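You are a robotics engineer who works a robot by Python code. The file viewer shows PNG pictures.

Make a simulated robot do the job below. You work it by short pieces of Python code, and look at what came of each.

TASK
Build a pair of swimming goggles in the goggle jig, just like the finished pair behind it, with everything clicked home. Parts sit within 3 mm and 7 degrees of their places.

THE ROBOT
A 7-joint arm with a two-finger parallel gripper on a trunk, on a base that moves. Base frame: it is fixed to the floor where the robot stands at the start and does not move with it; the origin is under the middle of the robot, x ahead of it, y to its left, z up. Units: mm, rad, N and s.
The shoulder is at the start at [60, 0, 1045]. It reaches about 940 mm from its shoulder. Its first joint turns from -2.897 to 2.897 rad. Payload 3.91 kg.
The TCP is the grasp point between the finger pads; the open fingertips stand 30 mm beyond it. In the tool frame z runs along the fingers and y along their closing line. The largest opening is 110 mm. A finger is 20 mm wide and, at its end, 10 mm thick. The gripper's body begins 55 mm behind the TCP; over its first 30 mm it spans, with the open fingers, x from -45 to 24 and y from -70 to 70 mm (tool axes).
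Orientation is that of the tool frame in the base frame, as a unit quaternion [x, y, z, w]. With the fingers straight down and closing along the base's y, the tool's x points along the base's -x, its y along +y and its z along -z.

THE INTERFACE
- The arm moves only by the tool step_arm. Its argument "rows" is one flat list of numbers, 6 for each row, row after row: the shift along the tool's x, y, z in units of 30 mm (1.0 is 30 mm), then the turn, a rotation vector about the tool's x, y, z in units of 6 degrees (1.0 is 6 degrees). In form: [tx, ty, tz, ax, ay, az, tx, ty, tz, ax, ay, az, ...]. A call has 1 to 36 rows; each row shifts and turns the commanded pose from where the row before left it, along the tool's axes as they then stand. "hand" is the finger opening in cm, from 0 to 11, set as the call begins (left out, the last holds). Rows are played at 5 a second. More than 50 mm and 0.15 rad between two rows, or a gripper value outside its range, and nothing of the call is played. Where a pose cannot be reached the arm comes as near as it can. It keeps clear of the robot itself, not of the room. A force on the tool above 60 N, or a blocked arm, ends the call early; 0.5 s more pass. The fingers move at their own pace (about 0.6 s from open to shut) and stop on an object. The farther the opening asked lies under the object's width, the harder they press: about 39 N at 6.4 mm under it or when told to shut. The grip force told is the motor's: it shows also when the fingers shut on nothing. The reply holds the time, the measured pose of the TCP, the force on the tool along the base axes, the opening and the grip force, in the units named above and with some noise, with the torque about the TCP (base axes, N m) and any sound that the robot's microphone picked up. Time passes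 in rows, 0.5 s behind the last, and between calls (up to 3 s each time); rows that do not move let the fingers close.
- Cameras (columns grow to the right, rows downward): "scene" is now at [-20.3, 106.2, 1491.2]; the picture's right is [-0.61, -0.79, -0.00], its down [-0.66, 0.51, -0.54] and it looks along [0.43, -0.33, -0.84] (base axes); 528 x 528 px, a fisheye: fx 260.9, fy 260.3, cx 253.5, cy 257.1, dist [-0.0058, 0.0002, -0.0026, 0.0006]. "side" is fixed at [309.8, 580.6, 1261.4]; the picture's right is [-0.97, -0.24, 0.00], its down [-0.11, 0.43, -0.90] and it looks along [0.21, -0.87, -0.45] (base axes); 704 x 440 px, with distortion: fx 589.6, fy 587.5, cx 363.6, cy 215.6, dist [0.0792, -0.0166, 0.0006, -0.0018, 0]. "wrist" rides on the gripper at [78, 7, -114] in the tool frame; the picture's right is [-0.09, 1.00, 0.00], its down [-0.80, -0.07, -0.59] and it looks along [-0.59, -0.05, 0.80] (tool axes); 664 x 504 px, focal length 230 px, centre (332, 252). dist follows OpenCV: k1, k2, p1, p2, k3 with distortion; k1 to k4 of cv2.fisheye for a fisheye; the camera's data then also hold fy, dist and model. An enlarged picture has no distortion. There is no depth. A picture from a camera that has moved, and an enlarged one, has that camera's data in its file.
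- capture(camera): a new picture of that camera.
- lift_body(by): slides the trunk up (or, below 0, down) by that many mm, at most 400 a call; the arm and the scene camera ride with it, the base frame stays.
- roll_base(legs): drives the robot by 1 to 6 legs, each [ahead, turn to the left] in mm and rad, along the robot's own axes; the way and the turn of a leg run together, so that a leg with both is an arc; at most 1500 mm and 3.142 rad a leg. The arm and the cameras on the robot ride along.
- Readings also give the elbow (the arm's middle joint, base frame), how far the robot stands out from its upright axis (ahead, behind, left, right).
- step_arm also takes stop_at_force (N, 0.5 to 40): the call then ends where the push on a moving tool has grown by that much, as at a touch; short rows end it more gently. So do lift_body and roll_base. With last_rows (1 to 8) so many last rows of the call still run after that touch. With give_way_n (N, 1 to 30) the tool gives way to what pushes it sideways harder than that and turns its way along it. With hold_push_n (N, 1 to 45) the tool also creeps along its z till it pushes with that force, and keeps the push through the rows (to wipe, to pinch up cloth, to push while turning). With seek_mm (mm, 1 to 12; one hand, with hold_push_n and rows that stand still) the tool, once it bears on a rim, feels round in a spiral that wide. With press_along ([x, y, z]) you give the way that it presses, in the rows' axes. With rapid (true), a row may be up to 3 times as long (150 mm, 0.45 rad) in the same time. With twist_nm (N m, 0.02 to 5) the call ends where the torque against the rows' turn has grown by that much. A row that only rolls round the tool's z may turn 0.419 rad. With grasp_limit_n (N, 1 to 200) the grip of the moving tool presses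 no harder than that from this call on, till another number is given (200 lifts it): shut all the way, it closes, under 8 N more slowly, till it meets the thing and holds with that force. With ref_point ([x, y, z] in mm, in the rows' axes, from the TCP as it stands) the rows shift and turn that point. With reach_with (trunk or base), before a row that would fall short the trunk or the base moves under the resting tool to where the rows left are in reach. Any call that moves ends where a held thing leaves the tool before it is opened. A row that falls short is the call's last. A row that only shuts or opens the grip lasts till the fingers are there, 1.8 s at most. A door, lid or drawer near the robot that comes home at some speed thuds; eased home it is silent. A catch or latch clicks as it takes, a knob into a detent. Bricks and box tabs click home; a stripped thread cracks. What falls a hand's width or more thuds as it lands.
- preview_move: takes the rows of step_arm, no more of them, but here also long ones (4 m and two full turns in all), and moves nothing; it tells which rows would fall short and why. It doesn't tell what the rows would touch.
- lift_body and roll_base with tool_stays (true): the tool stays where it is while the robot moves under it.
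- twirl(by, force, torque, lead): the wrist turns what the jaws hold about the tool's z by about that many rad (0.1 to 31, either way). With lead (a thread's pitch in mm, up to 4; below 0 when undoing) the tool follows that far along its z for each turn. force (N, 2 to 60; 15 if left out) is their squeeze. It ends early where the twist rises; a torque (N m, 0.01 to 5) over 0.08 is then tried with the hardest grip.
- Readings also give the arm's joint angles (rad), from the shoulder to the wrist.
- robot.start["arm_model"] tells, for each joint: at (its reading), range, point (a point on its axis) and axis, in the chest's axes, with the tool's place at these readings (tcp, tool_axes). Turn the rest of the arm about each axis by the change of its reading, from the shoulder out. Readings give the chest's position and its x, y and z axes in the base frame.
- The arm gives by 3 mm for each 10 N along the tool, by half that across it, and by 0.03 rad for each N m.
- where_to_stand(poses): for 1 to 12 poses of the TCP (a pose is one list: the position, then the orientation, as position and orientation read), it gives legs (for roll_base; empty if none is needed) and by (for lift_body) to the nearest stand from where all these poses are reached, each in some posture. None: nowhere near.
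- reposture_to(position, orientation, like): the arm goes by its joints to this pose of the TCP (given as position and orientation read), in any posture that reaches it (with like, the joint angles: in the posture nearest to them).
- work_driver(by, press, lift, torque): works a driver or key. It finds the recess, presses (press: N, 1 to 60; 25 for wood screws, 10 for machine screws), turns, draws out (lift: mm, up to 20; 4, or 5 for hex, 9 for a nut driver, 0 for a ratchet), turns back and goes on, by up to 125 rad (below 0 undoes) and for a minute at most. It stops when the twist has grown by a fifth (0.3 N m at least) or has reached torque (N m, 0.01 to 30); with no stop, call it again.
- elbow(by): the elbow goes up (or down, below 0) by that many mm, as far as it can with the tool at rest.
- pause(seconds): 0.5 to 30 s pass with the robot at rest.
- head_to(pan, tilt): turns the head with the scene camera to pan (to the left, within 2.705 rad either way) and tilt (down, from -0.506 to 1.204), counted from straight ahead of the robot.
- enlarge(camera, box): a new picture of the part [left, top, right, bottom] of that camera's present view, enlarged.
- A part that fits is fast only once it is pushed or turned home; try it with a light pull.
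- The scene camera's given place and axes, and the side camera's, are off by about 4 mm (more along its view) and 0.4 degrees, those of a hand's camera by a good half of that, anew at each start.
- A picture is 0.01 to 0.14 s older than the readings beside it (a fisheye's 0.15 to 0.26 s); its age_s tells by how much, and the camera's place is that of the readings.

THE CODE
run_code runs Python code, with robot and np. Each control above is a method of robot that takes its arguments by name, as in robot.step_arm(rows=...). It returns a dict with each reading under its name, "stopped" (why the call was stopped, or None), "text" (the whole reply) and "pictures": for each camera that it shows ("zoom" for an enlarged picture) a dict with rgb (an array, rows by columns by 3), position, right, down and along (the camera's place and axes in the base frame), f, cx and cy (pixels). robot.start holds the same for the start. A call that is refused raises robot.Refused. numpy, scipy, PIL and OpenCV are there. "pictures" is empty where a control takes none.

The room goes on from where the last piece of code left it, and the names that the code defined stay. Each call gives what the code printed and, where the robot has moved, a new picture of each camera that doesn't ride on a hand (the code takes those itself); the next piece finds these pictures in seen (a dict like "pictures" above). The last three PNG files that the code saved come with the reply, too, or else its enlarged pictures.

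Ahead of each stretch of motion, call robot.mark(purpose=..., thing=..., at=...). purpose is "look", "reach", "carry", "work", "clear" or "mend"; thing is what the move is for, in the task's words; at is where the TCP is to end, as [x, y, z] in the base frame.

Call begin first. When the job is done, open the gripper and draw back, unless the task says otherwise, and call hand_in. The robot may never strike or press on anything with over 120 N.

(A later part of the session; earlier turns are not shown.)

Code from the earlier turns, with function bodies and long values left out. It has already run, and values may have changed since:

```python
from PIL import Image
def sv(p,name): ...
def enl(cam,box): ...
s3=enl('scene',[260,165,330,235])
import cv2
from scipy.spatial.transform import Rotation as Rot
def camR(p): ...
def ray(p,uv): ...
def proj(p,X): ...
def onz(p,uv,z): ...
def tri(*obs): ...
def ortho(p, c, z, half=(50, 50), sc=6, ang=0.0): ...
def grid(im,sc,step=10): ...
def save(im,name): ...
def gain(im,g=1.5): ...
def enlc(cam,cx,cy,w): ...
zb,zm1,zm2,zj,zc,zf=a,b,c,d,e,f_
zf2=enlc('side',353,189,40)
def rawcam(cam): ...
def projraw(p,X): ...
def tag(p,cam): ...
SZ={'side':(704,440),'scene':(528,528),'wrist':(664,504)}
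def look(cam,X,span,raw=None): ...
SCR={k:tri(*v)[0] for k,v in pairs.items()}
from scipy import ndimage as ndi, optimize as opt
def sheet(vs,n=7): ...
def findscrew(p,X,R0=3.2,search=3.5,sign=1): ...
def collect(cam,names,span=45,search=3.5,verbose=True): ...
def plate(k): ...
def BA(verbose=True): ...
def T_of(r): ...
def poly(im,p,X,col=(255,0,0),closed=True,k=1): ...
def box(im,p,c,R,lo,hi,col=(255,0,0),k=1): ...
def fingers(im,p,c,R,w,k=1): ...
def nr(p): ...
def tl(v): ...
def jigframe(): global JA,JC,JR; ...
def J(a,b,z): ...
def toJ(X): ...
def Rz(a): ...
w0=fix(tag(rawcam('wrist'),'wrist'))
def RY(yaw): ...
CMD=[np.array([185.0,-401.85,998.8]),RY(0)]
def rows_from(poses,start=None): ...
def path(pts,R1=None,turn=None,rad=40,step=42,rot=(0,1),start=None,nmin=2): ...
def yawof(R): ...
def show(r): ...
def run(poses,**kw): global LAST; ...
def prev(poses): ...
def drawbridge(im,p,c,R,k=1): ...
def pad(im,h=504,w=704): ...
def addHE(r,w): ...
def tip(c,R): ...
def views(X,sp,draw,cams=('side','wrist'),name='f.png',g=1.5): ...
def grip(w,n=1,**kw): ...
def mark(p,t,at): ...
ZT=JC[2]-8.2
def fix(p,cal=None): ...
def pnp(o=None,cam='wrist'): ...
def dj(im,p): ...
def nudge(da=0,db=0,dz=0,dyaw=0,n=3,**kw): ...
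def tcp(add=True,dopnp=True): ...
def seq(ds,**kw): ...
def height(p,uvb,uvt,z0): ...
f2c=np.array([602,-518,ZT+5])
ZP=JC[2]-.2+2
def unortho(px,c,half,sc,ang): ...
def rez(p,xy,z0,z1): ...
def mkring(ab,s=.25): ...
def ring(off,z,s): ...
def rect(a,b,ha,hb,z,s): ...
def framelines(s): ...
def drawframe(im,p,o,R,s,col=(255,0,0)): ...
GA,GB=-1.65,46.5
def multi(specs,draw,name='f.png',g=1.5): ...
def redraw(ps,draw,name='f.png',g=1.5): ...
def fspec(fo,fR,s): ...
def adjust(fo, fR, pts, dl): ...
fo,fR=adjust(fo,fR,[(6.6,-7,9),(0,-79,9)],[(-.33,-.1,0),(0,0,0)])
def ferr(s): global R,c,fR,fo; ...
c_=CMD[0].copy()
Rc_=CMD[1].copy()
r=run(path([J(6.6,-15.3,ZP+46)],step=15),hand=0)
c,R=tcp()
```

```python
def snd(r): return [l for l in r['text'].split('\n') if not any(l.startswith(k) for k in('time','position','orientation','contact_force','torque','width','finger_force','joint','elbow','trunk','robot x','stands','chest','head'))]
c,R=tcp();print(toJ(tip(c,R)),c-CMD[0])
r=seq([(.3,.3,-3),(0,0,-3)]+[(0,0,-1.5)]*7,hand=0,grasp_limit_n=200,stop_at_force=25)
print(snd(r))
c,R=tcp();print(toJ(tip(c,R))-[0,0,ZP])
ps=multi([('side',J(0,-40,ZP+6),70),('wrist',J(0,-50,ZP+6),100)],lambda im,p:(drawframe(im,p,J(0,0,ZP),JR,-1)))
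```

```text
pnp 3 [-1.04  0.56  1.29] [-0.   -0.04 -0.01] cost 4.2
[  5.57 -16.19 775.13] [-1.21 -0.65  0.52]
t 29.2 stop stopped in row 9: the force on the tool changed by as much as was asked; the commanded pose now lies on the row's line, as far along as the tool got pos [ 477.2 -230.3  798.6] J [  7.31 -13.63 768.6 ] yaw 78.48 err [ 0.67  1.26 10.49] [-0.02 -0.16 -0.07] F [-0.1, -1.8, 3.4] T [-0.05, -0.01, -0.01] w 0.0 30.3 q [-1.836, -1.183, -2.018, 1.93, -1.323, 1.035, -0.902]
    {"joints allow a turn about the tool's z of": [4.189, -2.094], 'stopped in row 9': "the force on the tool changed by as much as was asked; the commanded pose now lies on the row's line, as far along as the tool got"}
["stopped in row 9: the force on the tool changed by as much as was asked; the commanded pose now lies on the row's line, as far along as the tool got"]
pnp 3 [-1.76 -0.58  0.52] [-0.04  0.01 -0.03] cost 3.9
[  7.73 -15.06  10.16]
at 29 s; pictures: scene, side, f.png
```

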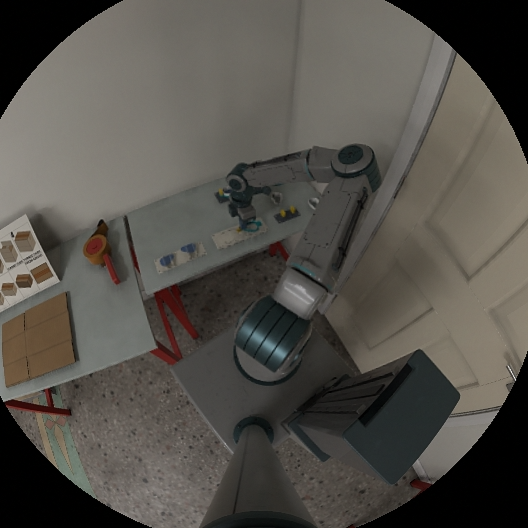

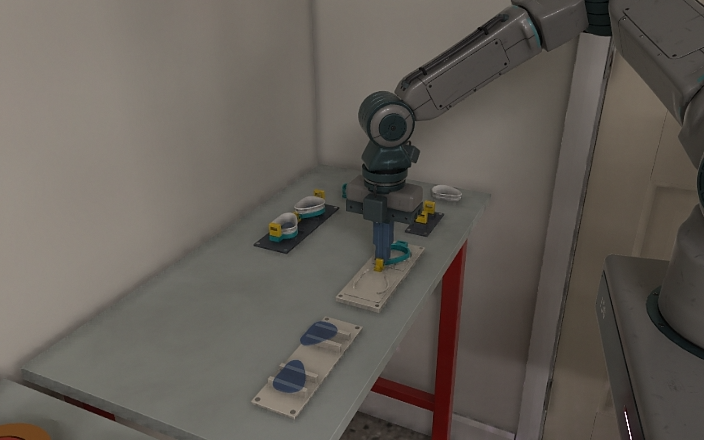

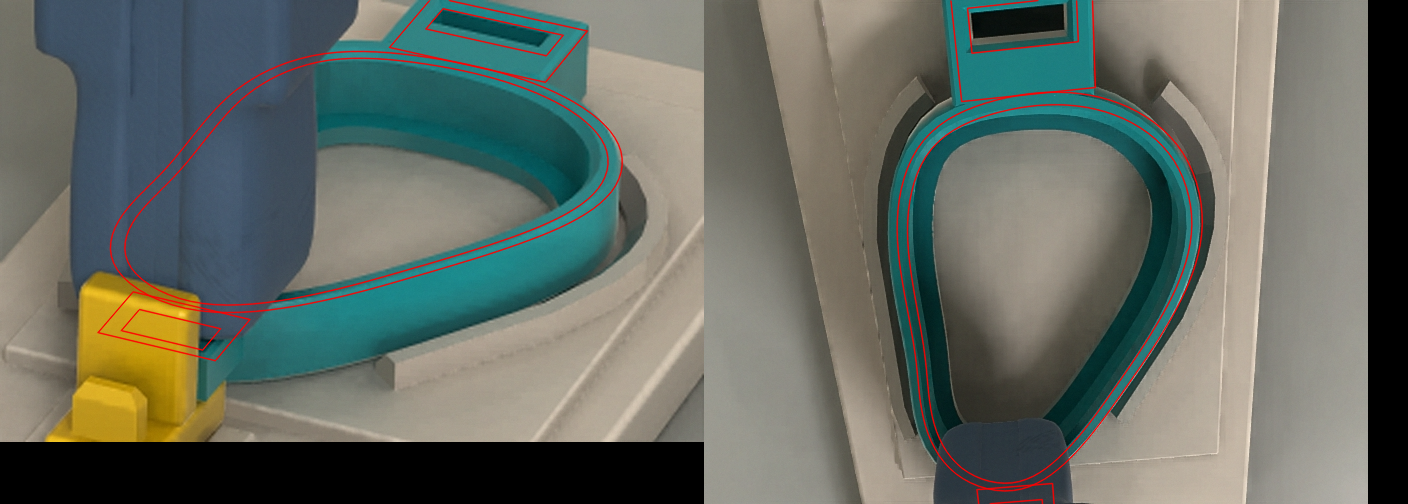

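```python
MC=(SCR['modFL']+SCR['modNR'])/2
ps=multi([('side',J(0,-7,ZP+5),30),('side',MC+JR@[0,-7,8],30),('side',J(0,-75,ZP+6),40),('wrist',J(0,-75,ZP+6),45)],lambda im,p:(drawframe(im,p,J(0,0,ZP),JR,-1)),g=1.7)
im=np.hstack([cv2.resize(gain(ps[i]['rgb'],1.7)[91:351,222:482],None,fx=2.7,fy=2.7,interpolation=cv2.INTER_CUBIC) for i in(0,1)]);save(im,'g.png');print([p['f'] for p in ps])
```

```text
[9325.8, 9325.8, 9325.8, 1889.7]
at 29 s; pictures: f.png, g.png
```

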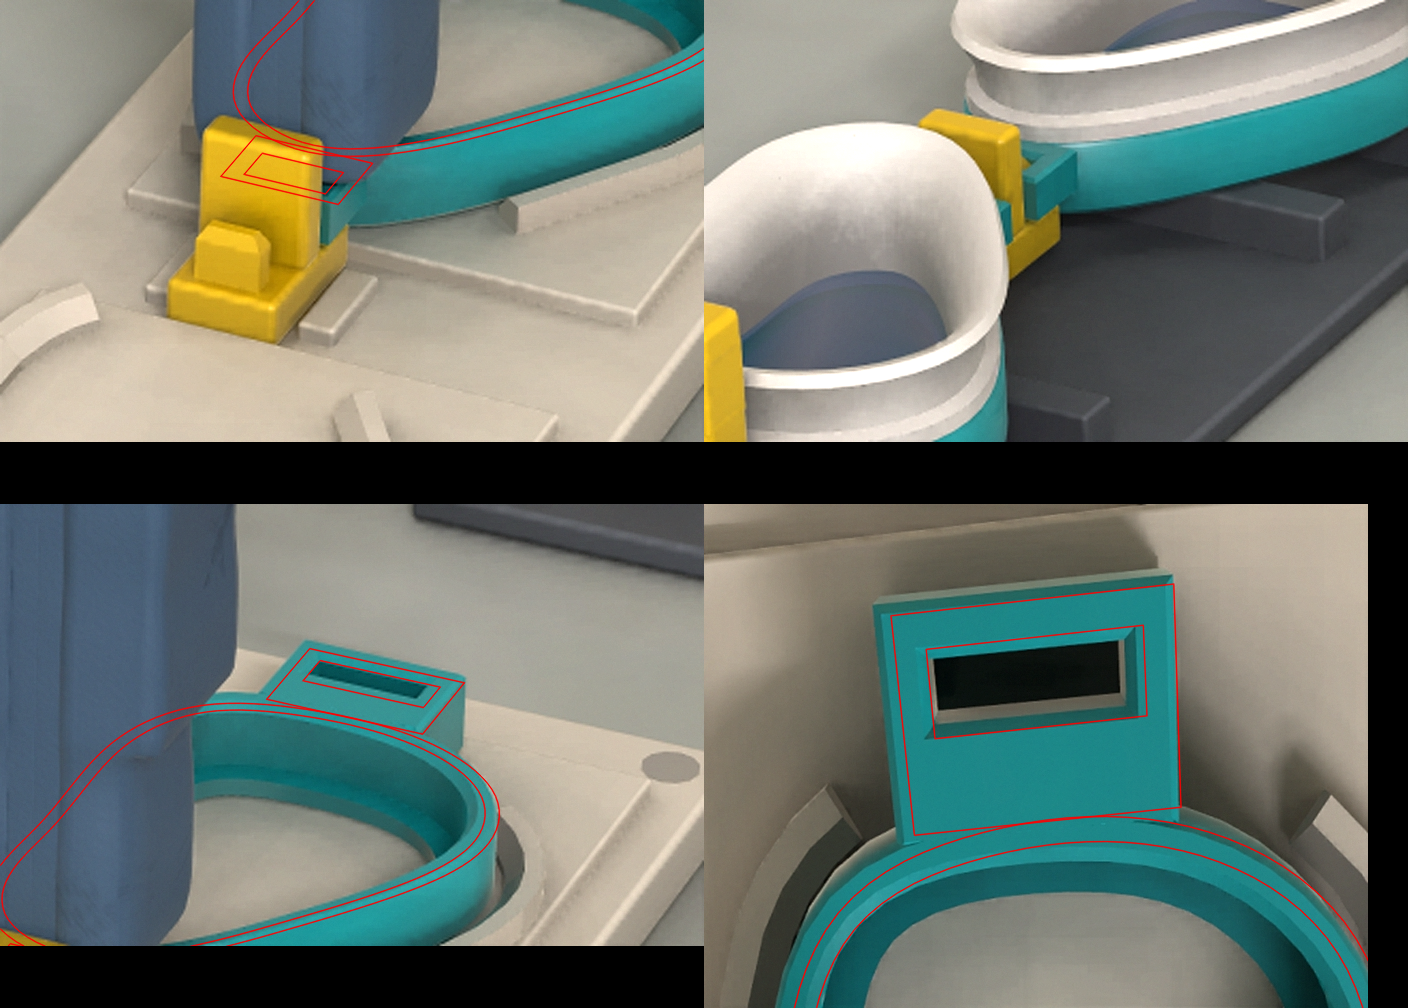

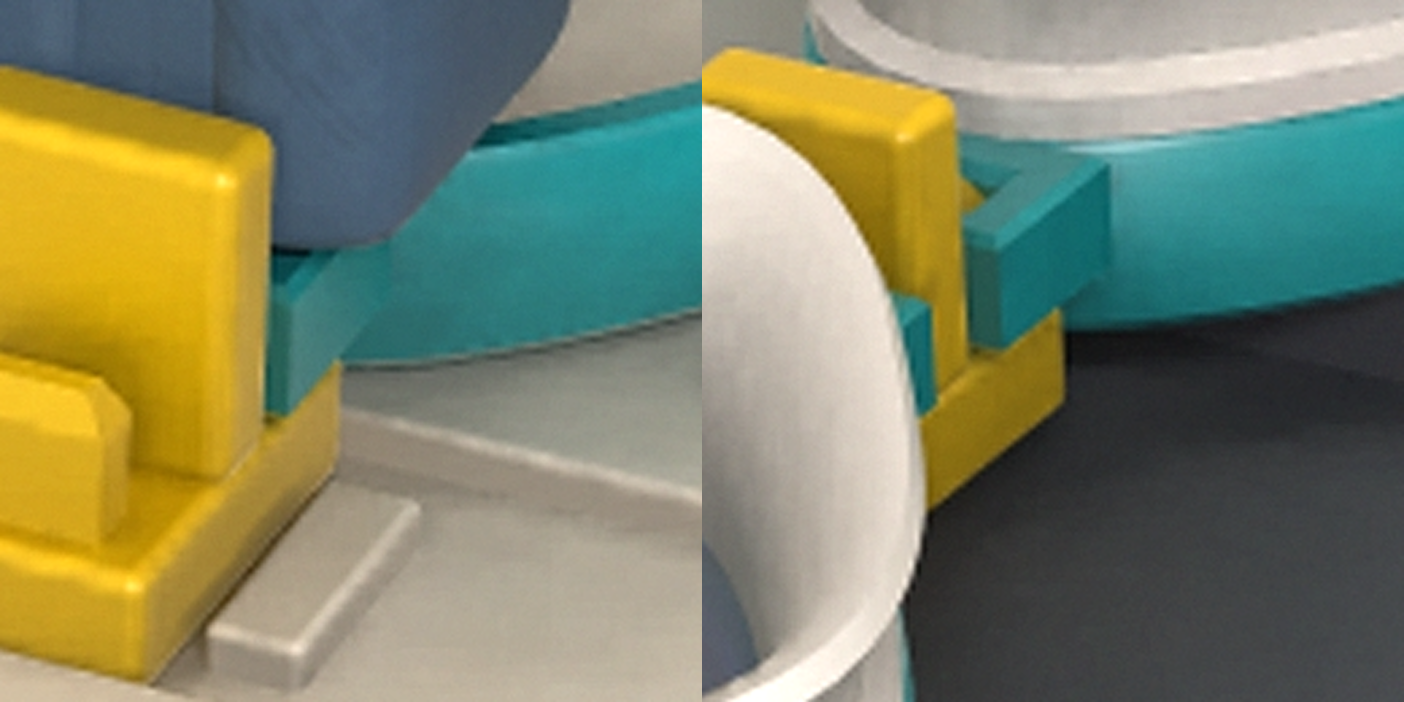

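```python
pa=look('side',J(0,-55,ZP+8),70);pb=look('wrist',J(0,-55,ZP+8),90)
save(np.hstack([grid(gain(ortho(p,J(0,-60,0),ZP+9,(27,27),13,JA),1.7),13,5) for p in(pa,pb)]),'g.png')
print(height(fix(zj),(1341-704,708-442),(1341-704,695-442),JC[2]-.2))
```

```text
(array([ 441.21, -220.68,  756.61]), np.float64(1.7369511073146167))
at 29 s; pictures: g.png
```

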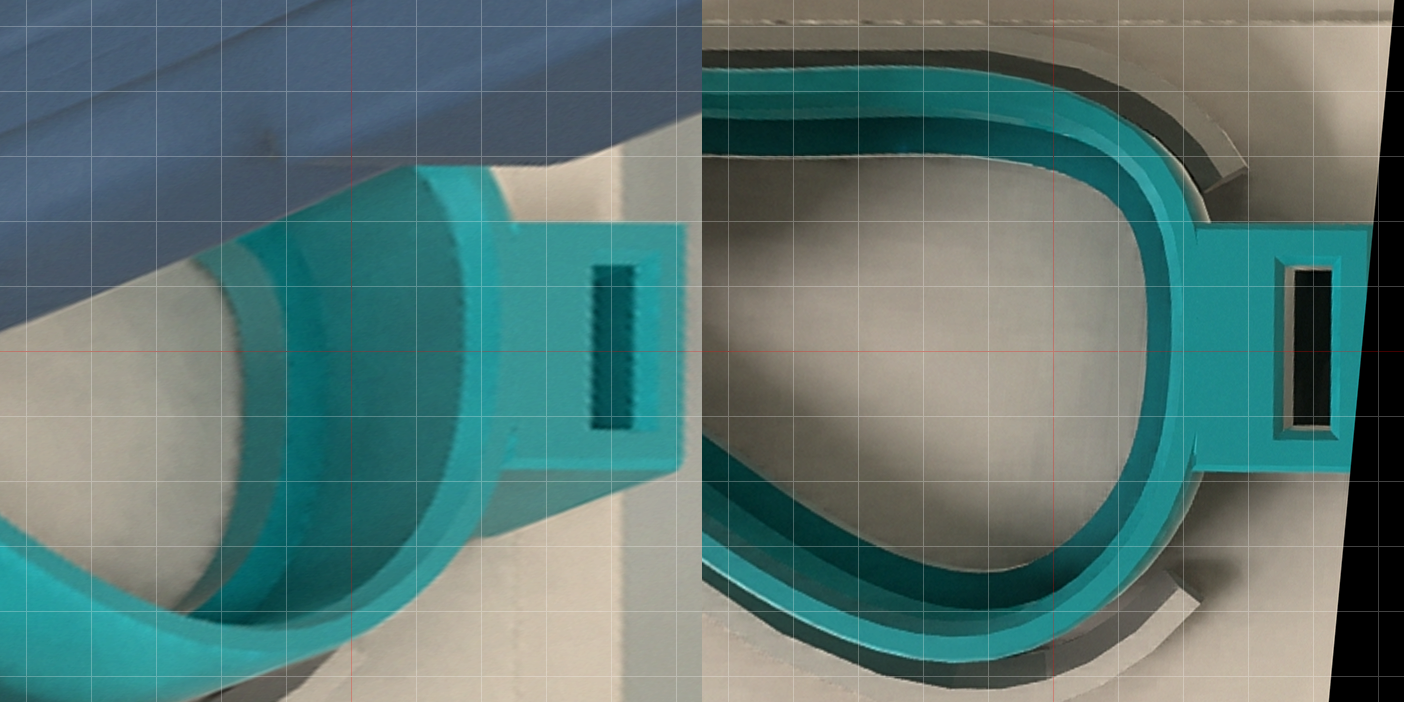

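```python
pm=ps[1];pj=ps[0]
def lugbox(im,p,o,R,s,k=1,col=(255,0,0)):
    box(im,p,o,R,(6.6-7.1,min(s*2.75,s*12),3.2),(6.6+7.1,max(s*2.75,s*12),8.4),col,k)
    poly(im,p,rect(6.6,7.8,6.53,4.5,9,s)@R.T+o,col,k=k)
def big(p,k=2.7): return cv2.resize(gain(p['rgb'],1.7),None,fx=k,fy=k,interpolation=cv2.INTER_CUBIC)
def uvg(x,y): return (222+(x+.5)/2.7-.5,91+(y+.5)/2.7-.5)
def onb(p,uv,b):
    o,d=ray(p,uv);n=JR[:,1];t=(b-(o-JC)@n)/(d@n);return toJ(o+t*d)
mb=toJ(MC)[1]
print('mine  handle glint',onb(pj,uvg(224,180),2.2),'lug bottom',onb(pj,uvg(289,417),-2.9),'lug top',onb(pj,uvg(290,305),-2.9),'base far top',onb(pj,uvg(341,366),-10))
print('model handle glint',onb(pm,uvg(901-702,136),mb+2.2),'lug bottom',onb(pm,uvg(1002-702,349),mb-2.9),'lug top',onb(pm,uvg(999-702,249),mb-2.9),'base far top',onb(pm,uvg(1062-702,312),mb-10))
```

```text
mine  handle glint [  1.53   2.2  775.72] lug bottom [  0.81  -2.9  762.75] lug top [  0.86  -2.9  767.66] base far top [  1.65 -10.   760.88]
model handle glint [211.66 -87.92 774.97] lug bottom [210.24 -93.02 762.58] lug top [210.13 -93.02 767.5 ] base far top [ 211.44 -100.12  760.91]
at 29 s; pictures: none, as the robot has not moved
```

```python
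im=big(pj,3.0).copy();drawbridge(im,pj,J(7.1,0,JC[2]-.2),JR,k=3.0)
im2=big(pm,3.0).copy();drawbridge(im2,pm,np.r_[J(toJ(MC)[0]+6.6,mb,0)[:2],756.3],JR,k=3.0)
save(np.hstack([im[280:1130,400:1200],im2[200:1050,500:1200]]),'g.png')
```

```text
at 29 s; pictures: g.png
```

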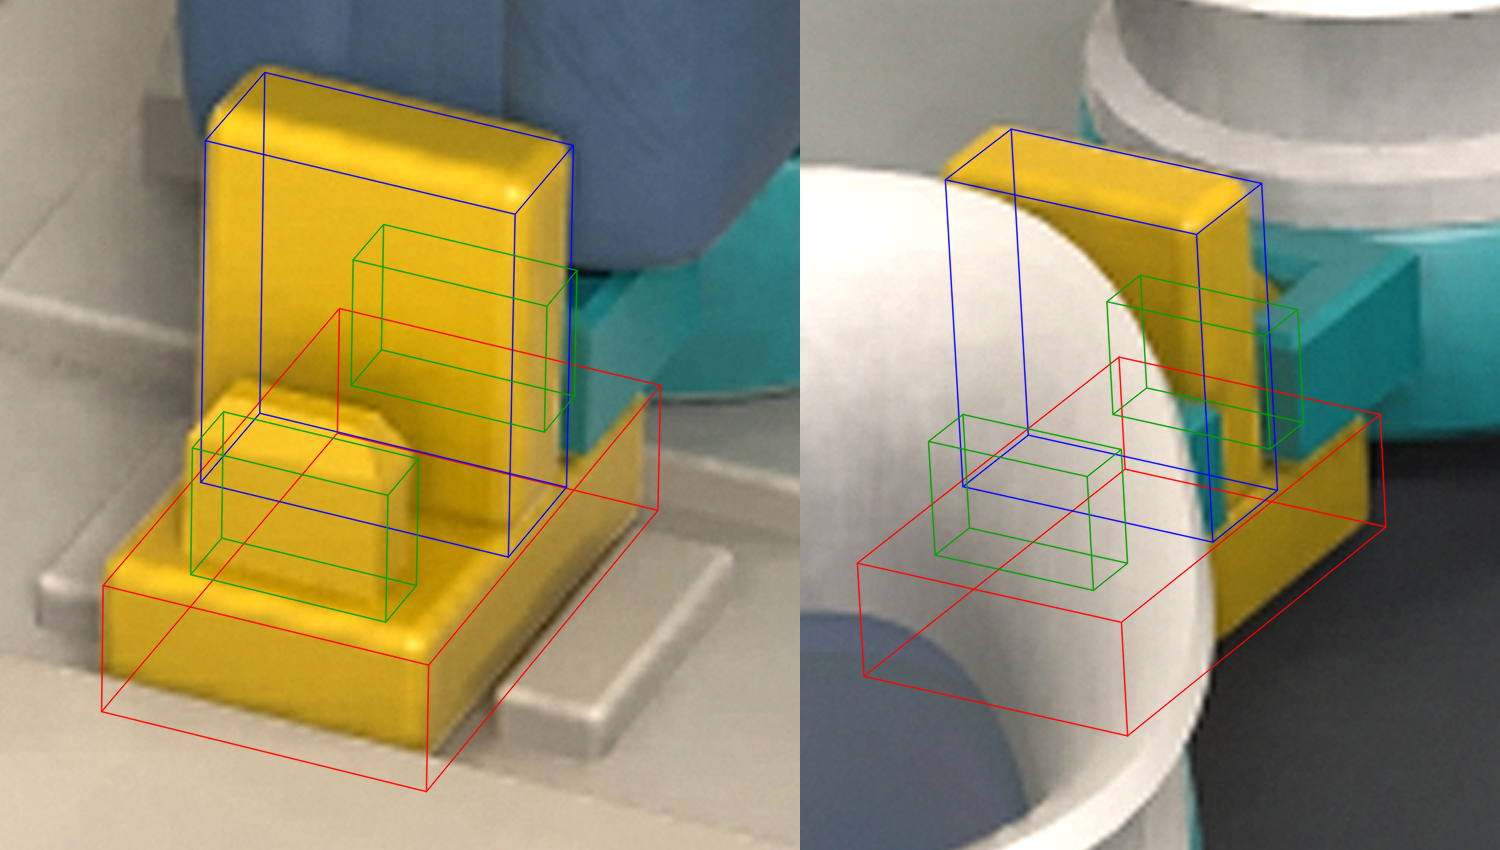

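```python
import os,glob
fs=sorted(glob.glob('*'),key=os.path.getmtime);print(len(fs),fs[-30:])
p=look('side',J(0,-40,ZP+6),70)
for nm,X in (('glint',(1.2,2.2,774.8)),('base far top',(.6,-10,761.3)),('base near-left top',(12.6,10,761.3)),('handle back left top',(12.1,-2.2,775.0))): print(nm,proj(p,J(*X)))
```

```text
15 ['now.json', 'printed.txt', 'top.png', 'w0.png', 'det.png', 'wall.png', 'w.png', 'scr.png', 'jig.png', 'f1.png', 'f2.png', 'b.png', 'f.png', 'pics', 'g.png']
glint [184.68 322.12]
base far top [234.67 381.15]
base near-left top [ 48.87 447.9 ]
handle back left top [103.4  276.93]
at 29 s; pictures: 428_zoom.png
```

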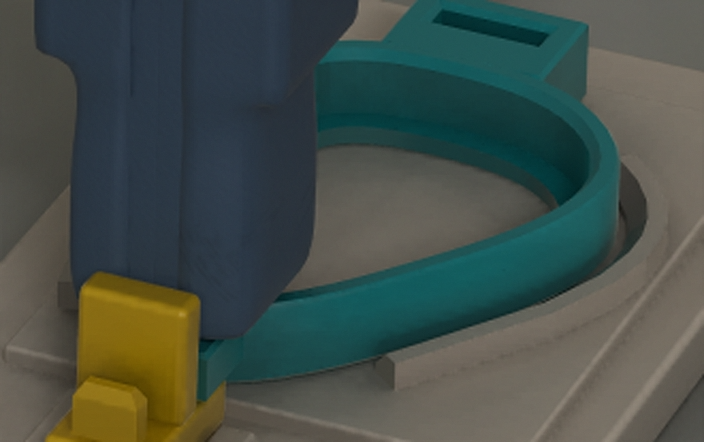

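```python
zs=sorted(glob.glob('pics/*_zoom.png'));print(len(zs),zs[-3:])
ref=p['rgb'].astype(float);hits=[]
for fn in zs[-140:]:
    a=np.array(Image.open(fn).convert('RGB'))
    if a.shape==ref.shape:
        e=np.abs(a[:,500:]-ref[:,500:]).mean()
        if e<6: hits.append((fn,a));print(fn,e)
ims=[]
for fn,a in hits[:2]:
    im=cv2.resize(gain(a,1.7),None,fx=3.5,fy=3.5,interpolation=cv2.INTER_CUBIC).copy();drawbridge(im,p,J(6.6,0,JC[2]-.2),JR,k=3.5);ims.append(im[850:,120:950])
if ims: save(np.hstack(ims),'g.png')
```

```text
291 ['pics/424_zoom.png', 'pics/426_zoom.png', 'pics/428_zoom.png']
pics/381_zoom.png 4.434854937450093
pics/411_zoom.png 0.8183021323159732
pics/428_zoom.png 0.0
at 29 s; pictures: g.png
```

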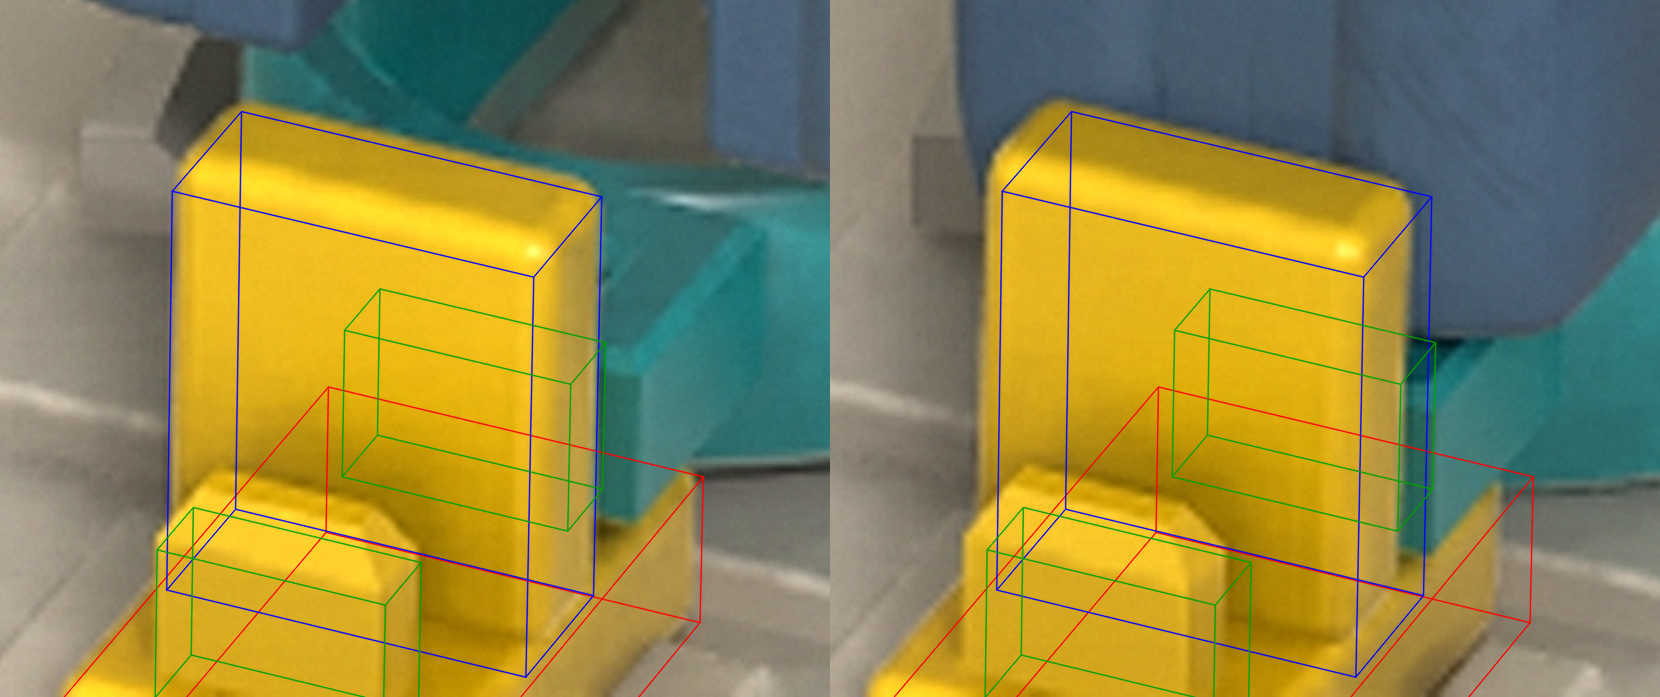

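```python
CMD[0][2]=c[2]-1.0
def edgefit(specs,o,R,dof='planar',iters=4,search=1.2):
    # specs: (picture, list of local polylines) ; edges are sought along the normals
    o=np.array(o,float);R=R.copy()
    G=[ndi.gaussian_filter(p['rgb'].astype(float),(1,1,0)) for p,_ in specs]
    for it in range(iters):
        M=[]
        for (p,Ls),g in zip(specs,G):
            for L in Ls:
                L=np.vstack([L,L[:1]]);s=np.r_[0,np.cumsum(np.linalg.norm(np.diff(L,axis=0),axis=1))];t=np.arange(.4,s[-1],.8)
                I=lambda t:np.stack([np.interp(t,s,L[:,k]) for k in range(3)],1)
                X=I(t);uv=proj(p,X@R.T+o);d=proj(p,I(t+.05)@R.T+o)-uv;n=np.c_[d[:,1],-d[:,0]];n/=np.linalg.norm(n,axis=1)[:,None]+1e-9
                pm_=p['f']/np.mean((X@R.T+o-p['position'])@p['along'])
                ks=np.arange(-1,1.001,.04)*search*pm_/(1+it*.7)
                S=uv[:,None]+ks[None,:,None]*n[:,None]
                V=np.stack([ndi.map_coordinates(g[...,k],[S[...,1],S[...,0]],order=1,mode='nearest') for k in range(3)],-1)
                D=np.linalg.norm(np.gradient(V,ks,axis=1),axis=2);j=D.argmax(1)
                ok=(D.max(1)>1.5)&(j>0)&(j<len(ks)-1)&(uv>3).all(1)&(uv[:,0]<g.shape[1]-3)&(uv[:,1]<g.shape[0]-3)
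                M.append((p,X[ok],(uv+ks[j][:,None]*n)[ok],n[ok],pm_))
        cen=np.mean(np.vstack([m[1] for m in M]),0)
        def ap(x):
            x={'planar':lambda x:np.r_[x[0],x[1],0,0,0,x[2]],'4':lambda x:np.r_[x[:3],0,0,x[3]],'6':lambda x:x}[dof](x)
            R2=Rot.from_rotvec(x[3:]/30).as_matrix()@R;return o+R@cen-R2@cen+x[:3],R2
        def f(x):
            o2,R2=ap(x);return np.concatenate([np.sum((proj(p,X@R2.T+o2)-uv)*n,1)/k for p,X,uv,n,k in M])
        s=opt.least_squares(f,np.zeros({'planar':3,'4':4,'6':6}[dof]),loss='cauchy',f_scale=.08);o,R=ap(s.x)
    print('fit: n',len(s.fun),'inliers',int((abs(s.fun)<.15).sum()),'at',toJ(o),'rot',np.degrees(Rot.from_matrix(JR.T@R).as_rotvec()))
    return o,R
q=fix(zf2);U=lambda px:rez(q,unortho(px,f2c,(35,50),10,JA+np.pi/2),ZT+10,ZT+9)
a_,b_=U((339,135)),U((376,859))
fa2=np.arctan2(*(b_-a_)[1::-1])-np.arctan2(72.44,-7);fo2=a_-Rz(fa2)@[6.6,7,9];print(np.degrees(fa2),toJ(fo2))
fo2,fR2=edgefit([(q,framelines(1))],fo2,Rz(fa2),search=.5);fa2=np.arctan2(fR2[1,0],fR2[0,0]);print(np.degrees(fa2))
redraw([q,fix(s3)],lambda im,p:drawframe(im,p,fo2,fR2,1))
g=fo2+fR2@[GA,GB,34.6];print(toJ(g))
P=path([CMD[0]+[0,0,55],g+[0,0,72],g+[0,0,22]],RY(fa2-np.pi/2),rad=30,rot=(.15,.85))
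tg=J(GA,GB,ZP+34.6);hv=tg+JR@[0,2.5,11]
P2=path([g+[0,0,75],hv+[0,0,55],hv],RY(JA-np.pi/2),turn=(JA-fa2)%(2*np.pi)-2*np.pi,rad=28,rot=(.08,.92),start=(g,RY(fa2-np.pi/2)))
print(len(P),len(P2));prev(P[1::2]+[P[-1],(g,P[-1][1])]+P2[1::2]);
```

```text
-193.7373017089397 [ 192.16 -230.56  748.61]
fit: n 414 inliers 410 at [ 192.15 -230.54  748.61] rot [  0.     0.   177.46]
166.31920719001923
[ 191.74 -277.07  783.21]
13 30
would fall short: row 5, 6, 7, 8, 9, 10, 11, 12 (row 5: joint 2 at its end (1 is at the shoulder); short by 9.0 mm and 0.0 rad; another posture of the arm reaches the last pose; with reach_with the robot looks for a place from which the rows are in reach)
at 29 s; pictures: scene, side, f.png
```

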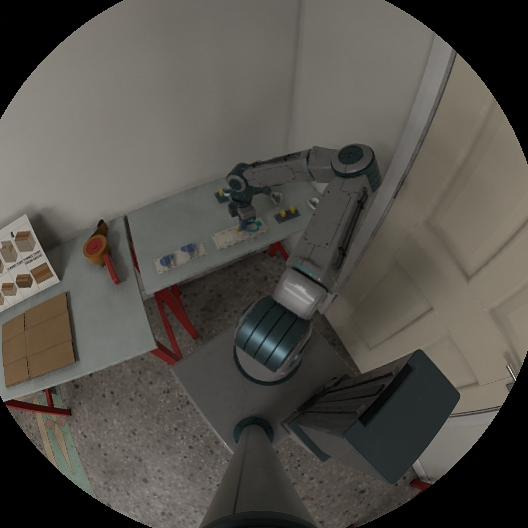

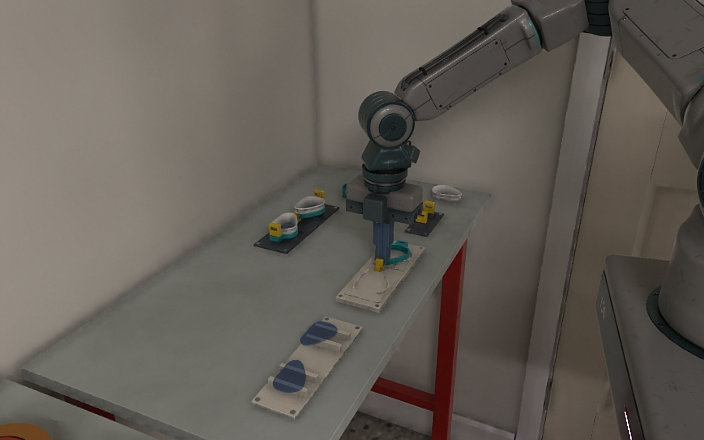

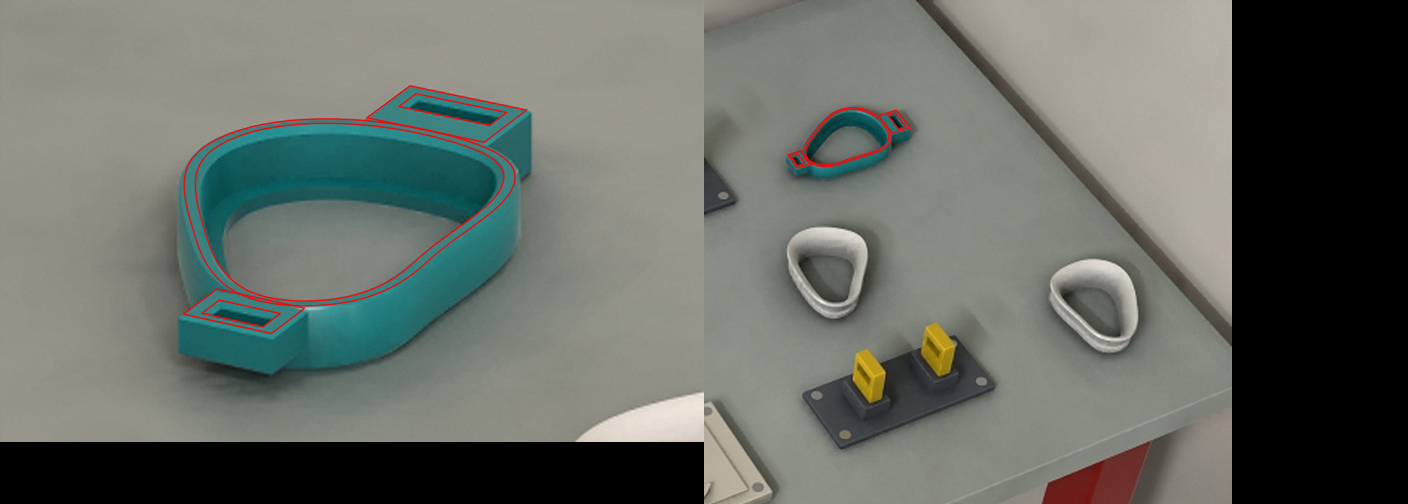

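```python
sc0=fix(tag(dict(robot.start['pictures']['scene']),'scene'))
def onz_fish(p,uv,z):
    x,y=(uv[0]-p['cx'])/p['f'],(uv[1]-p['cy'])/p['fy'];t=np.hypot(x,y);d=camR(p).T@np.r_[np.sin(t)*x/t,np.sin(t)*y/t,np.cos(t)]
    return p['position']+d*(z-p['position'][2])/d[2]
for nm,uv,z in (('left table corner',(157,347),750),('left table edge',(5,397),750),('own table near-left',(143,294),750),('own table near-right',(336,216),750),('left table foot',(177,360),0),('own foot',(199,338),0),('right foot',(297,292),0)):
    X=onz_fish(sc0,uv,z);print(nm,X,toJ(X))
def qof(R): return [float(x) for x in Rot.from_matrix(R).as_quat()]
poses=[list(map(float,X))+qof(RY(y)) for X,y in ((g,fa2-np.pi/2),(tg,JA-np.pi/2),(J(0,280,795),JA),(np.array([400,-540,790]),JA),(J(0,-225,795),JA))]
print(robot.where_to_stand(poses=poses)['text'])
```

```text
left table corner [283.25 238.12 750.  ] [-273.51  408.47  750.  ]
left table edge [434.35 927.63 750.  ] [-258.52 1114.19  750.  ]
own table near-left [470.38 192.63 750.  ] [-81.11 400.   750.  ]
own table near-right [ 315.49 -572.46  750.  ] [ -85.22 -380.59  750.  ]
left table foot [449.52 302.79   0.  ] [-122.87  504.05    0.  ]
own foot [488.03 117.85   0.  ] [-49.35 330.04   0.  ]
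right foot [ 363.39 -546.4     0.  ] [ -43.26 -345.77    0.  ]
legs: [[0.0, -0.464], [167.7, 0.0], [0.0, 0.464]]
by: 0.0
at 29 s; pictures: scene, side
```

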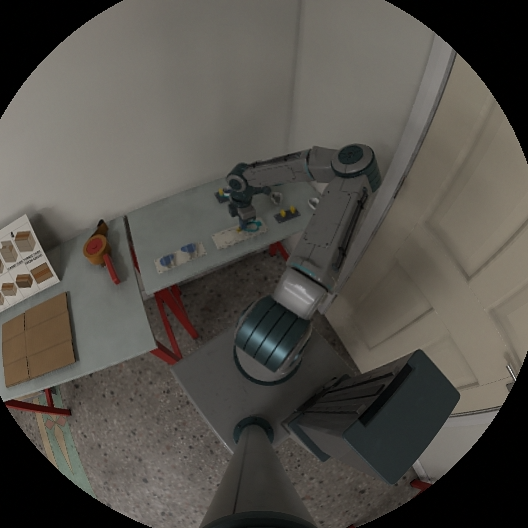

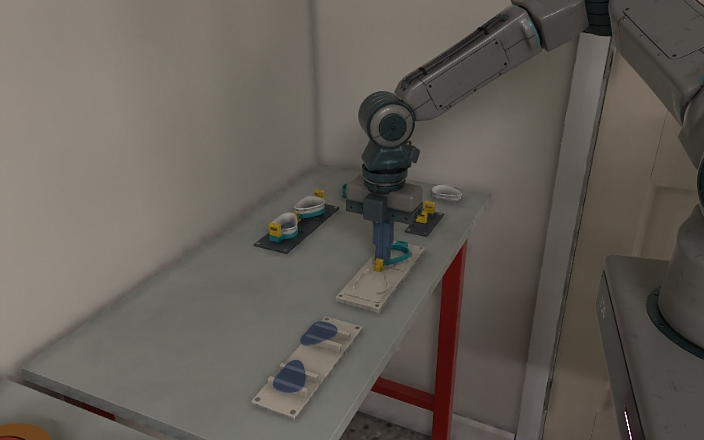

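```python
a1=fix(tag(enl('scene',[110,270,260,420]),'scene'));a2=fix(tag(enl('side',[500,220,704,440]),'side'));a3=fix(tag(enl('side',[0,330,176,440]),'side'));a4=fix(tag(enl('scene',[70,190,190,310]),'scene'))
save(np.vstack([np.hstack([pad(gain(a1['rgb']),528),pad(gain(a2['rgb']),528)]),np.hstack([pad(gain(a4['rgb']),528),pad(gain(a3['rgb']),528)])]),'g.png')
```

```text
at 29 s; pictures: g.png
```

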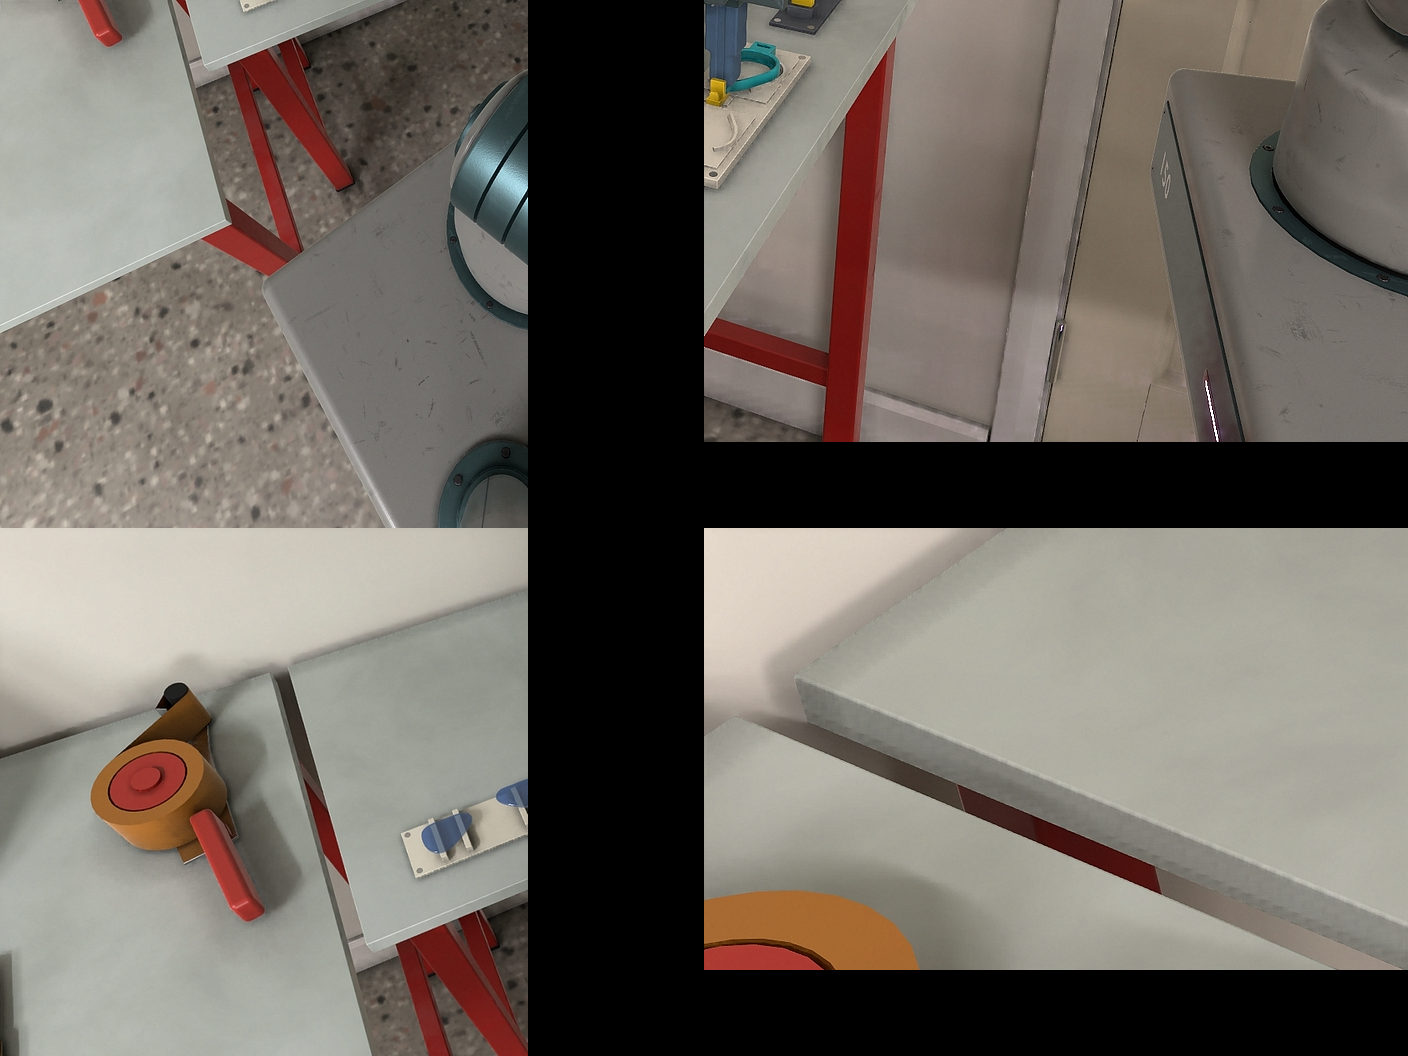

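```python
X,e=tri((a4,(272,145)),(a3,(31,188)));print('left table far corner',X,toJ(X),e);zl=X[2]
X=onz(a1,(229,222),zl);print('near corner',X,toJ(X))
for z in (820,850,880): print(z,'deck FL',onz(a1,(261,286),z),'deck FR',onz(a2,(1167-704,68),z))
# the leg is upright: its edges lie in vertical planes through the camera
for uv in ((229,200),(300,252),(231,222),(290,262),(203,238),(268,275)):
    print(uv,[toJ(onz(a1,uv,z))[:2].round() for z in (700,600,400,200,100)])
print('stretcher',[toJ(onz(a1,(301,245),z))[:2].round() for z in(300,200,100)],[toJ(onz(a1,(253,92),z))[:2].round() for z in(300,200,100)])
for z in(150,250,300,350): print('base FR corner',z,onz(fix(w0),(387,126),z))
```

```text
left table far corner [877.23 122.11 745.26] [331.69 409.44 745.26] [0.59, 0.59]
near corner [283.83 238.51 745.26] [-273.02  408.97  745.26]
820 deck FL [183.58 227.17 820.  ] deck FR [ 148.57 -240.01  820.  ]
850 deck FL [174.56 221.99 850.  ] deck FR [ 159.74 -183.94  850.  ]
880 deck FL [165.54 216.81 880.  ] deck FR [ 170.9  -127.87  880.  ]
(229, 200) [array([-232.,  414.]), array([-193.,  438.]), array([-115.,  485.]), array([-36., 533.]), array([  3., 557.])]
(300, 252) [array([-323.,  358.]), array([-295.,  374.]), array([-239.,  408.]), array([-184.,  441.]), array([-156.,  458.])]
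(231, 222) [array([-258.,  418.]), array([-221.,  442.]), array([-149.,  491.]), array([-77., 539.]), array([-41., 564.])]
(290, 262) [array([-328.,  371.]), array([-301.,  389.]), array([-246.,  426.]), array([-192.,  462.]), array([-164.,  481.])]
(203, 238) [array([-261.,  450.]), array([-225.,  479.]), array([-153.,  535.]), array([-82., 592.]), array([-46., 620.])]
(268, 275) [array([-330.,  396.]), array([-303.,  417.]), array([-249.,  461.]), array([-195.,  504.]), array([-168.,  525.])]
stretcher [array([-202.,  420.]), array([-173.,  436.]), array([-144.,  453.])] [array([102., 419.]), array([156., 435.]), array([210., 451.])]
base FR corner 150 [ 256.7  -206.57  150.  ]
base FR corner 250 [ 241.34 -226.16  250.  ]
base FR corner 300 [ 233.66 -235.95  300.  ]
base FR corner 350 [ 225.98 -245.75  350.  ]
at 29 s; pictures: none, as the robot has not moved
```

```python
print('behind',[onz_fish(sc0,uv,z).round() for uv,z in(((411,486),0),((415,476),750),((418,465),750))])
beh=min(np.linalg.norm(onz_fish(sc0,uv,z)[:2]) for uv,z in(((411,486),0),((415,476),750),((418,465),750)))
assert beh>450
mark('reach','left frame',g)
r=run(path([CMD[0]+[0,0,62]],step=30))
r=robot.roll_base(legs=[[0,-0.3],[100,0]]);LAST=r;print(r['text'])
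c,R=tcp();print(c,np.degrees(yawof(R)))
p=look('side',J(0,-7,ZP+5),30);im=big(p,3.0).copy();drawbridge(im,p,J(7.1,0,JC[2]-.2),JR,k=3.0);save(im[200:1130,300:1700],'g.png')
```

```text
behind [array([-1108.,  -237.,     0.]), array([-549.,  -95.,  750.]), array([-528., -125.,  750.])]
t 30.3 stop None pos [ 477.3 -229.8  860.8] J [  7.31 -13.12 830.8 ] yaw 78.48 err [0.77 1.76 1.04] [-0.09 -0.07 -0.07] F [-0.9, 0.1, 0.8] T [0.04, -0.03, 0.01] w 0.0 30.4 q [-1.791, -1.093, -1.913, 1.937, -1.204, 1.11, -0.955]
    {"joints allow a turn about the tool's z of": [4.363, -2.094]}
time: 32.6
position: [484.9, -389.8, 860.3]
orientation: [-0.512, 0.859, -0.001, 0.0]
contact_force: [0.6, -0.7, 0.0]
torque: [0.02, -0.01, -0.02]
width: 0.0
finger_force: 29.9
joint angles: [-1.791, -1.094, -1.915, 1.937, -1.206, 1.11, -0.955]
elbow: [162.4, -393.3, 1207.6]
trunk travel left (down, up): [-491.0, 119.0]
robot x, y, heading: [99.0, -27.0, -0.299]
stands out: [537.0, 253.0, 258.0, 409.0]
chest position: [96.7, -29.9, 1047.1]
chest axes: [[0.956, -0.2933, -0.0005], [0.2933, 0.956, 0.0001], [0.0004, -0.0003, 1.0]]
head pan, tilt: [-0.66, 0.995]
pnp 5 [-0.41 -0.58  0.56] [-0.01 -0.03 -0.09] cost 3.4
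[ 484.17 -390.24  860.57] 61.42267799983569
at 33 s; pictures: scene, side, g.png
```

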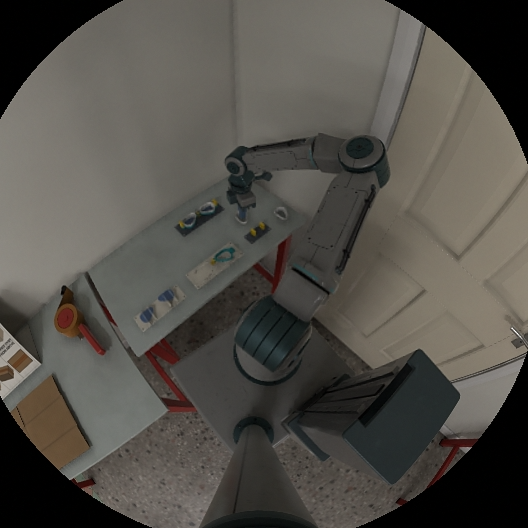

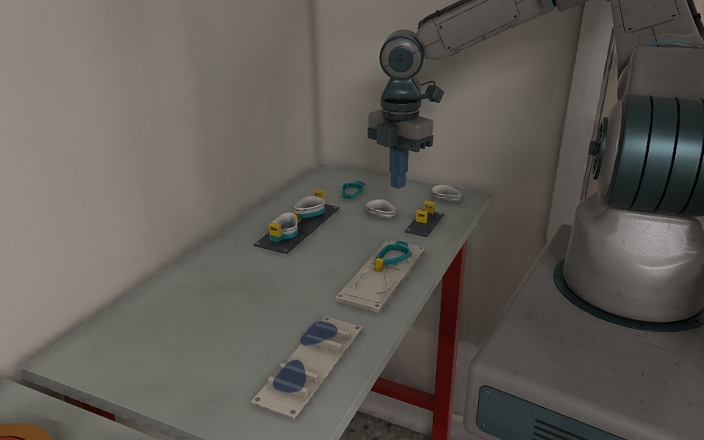

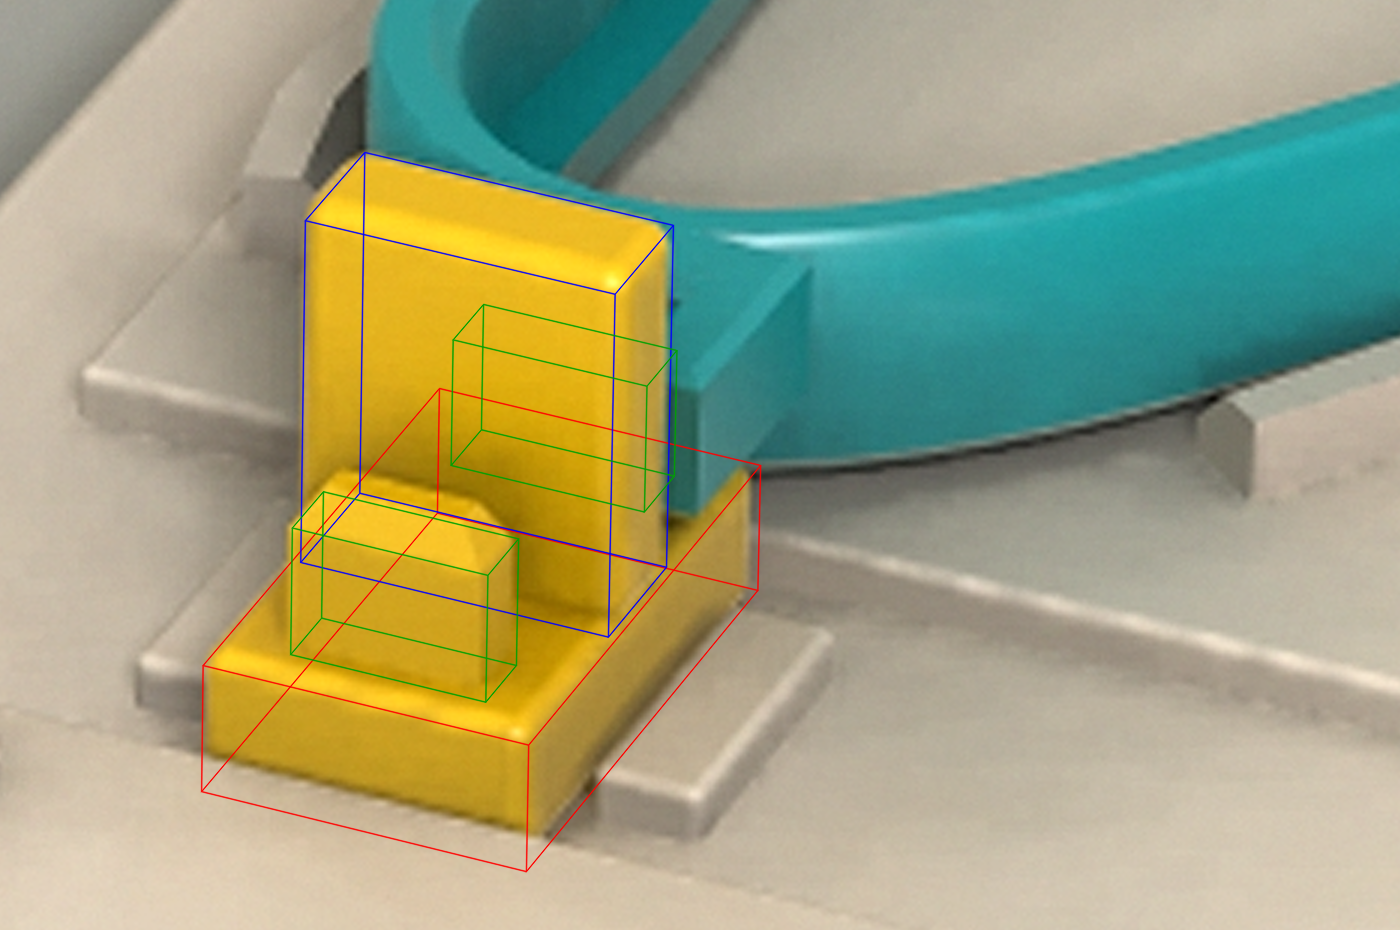

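```python
CMD[:]=[c-np.array([.3,.5,.4]),RY(np.radians(61.5))]
o_=pnp(cam='scene')
def look(cam,X,span,raw=None):
    raw=raw or tag(rawcam(cam),cam)
    uv,c=projraw(fix(raw),X);W,H=SZ[cam]
    if c[2]<10 or not(0<uv[0]<W and 0<uv[1]<H): return None
    w=min(span*raw['f']/(np.linalg.norm(c) if cam=='scene' else c[2]),W);h=w*H/W
    l=np.clip(uv[0]-w/2,0,W-w);t=np.clip(uv[1]-h/2,0,H-h)
    return fix(tag(enl(cam,[l,t,l+w,t+h]),cam))
pa=look('side',J(0,-35,ZP+6),70);pb=look('scene',J(0,-35,ZP+6),70);print(pb['f'])
fo,fR=edgefit([(pa,framelines(-1)),(pb,framelines(-1))],J(.5,0,ZP+1.2),JR,dof='6',search=.7)
w=tag(rawcam('wrist'),'wrist');save(w['rgb'],'w.png')
im=cv2.resize(gain(pb['rgb'],1.6),None,fx=5,fy=5,interpolation=cv2.INTER_CUBIC).copy();drawbridge(im,pb,J(7.1,0,JC[2]-.2),JR,k=5)
for L in framelines(-1): poly(im,pb,L@fR.T+fo,k=5)
save(im[850:1900,700:2000],'g.png')
```

```text
pnp 14 [ 0.37  1.47 -1.08] [-0.08  0.02  0.01] cost 10.5
1969.7
fit: n 625 inliers 516 at [  0.99   0.3  759.83] rot [ 0.43 -0.44 -0.48]
at 33 s; pictures: w.png, g.png
```

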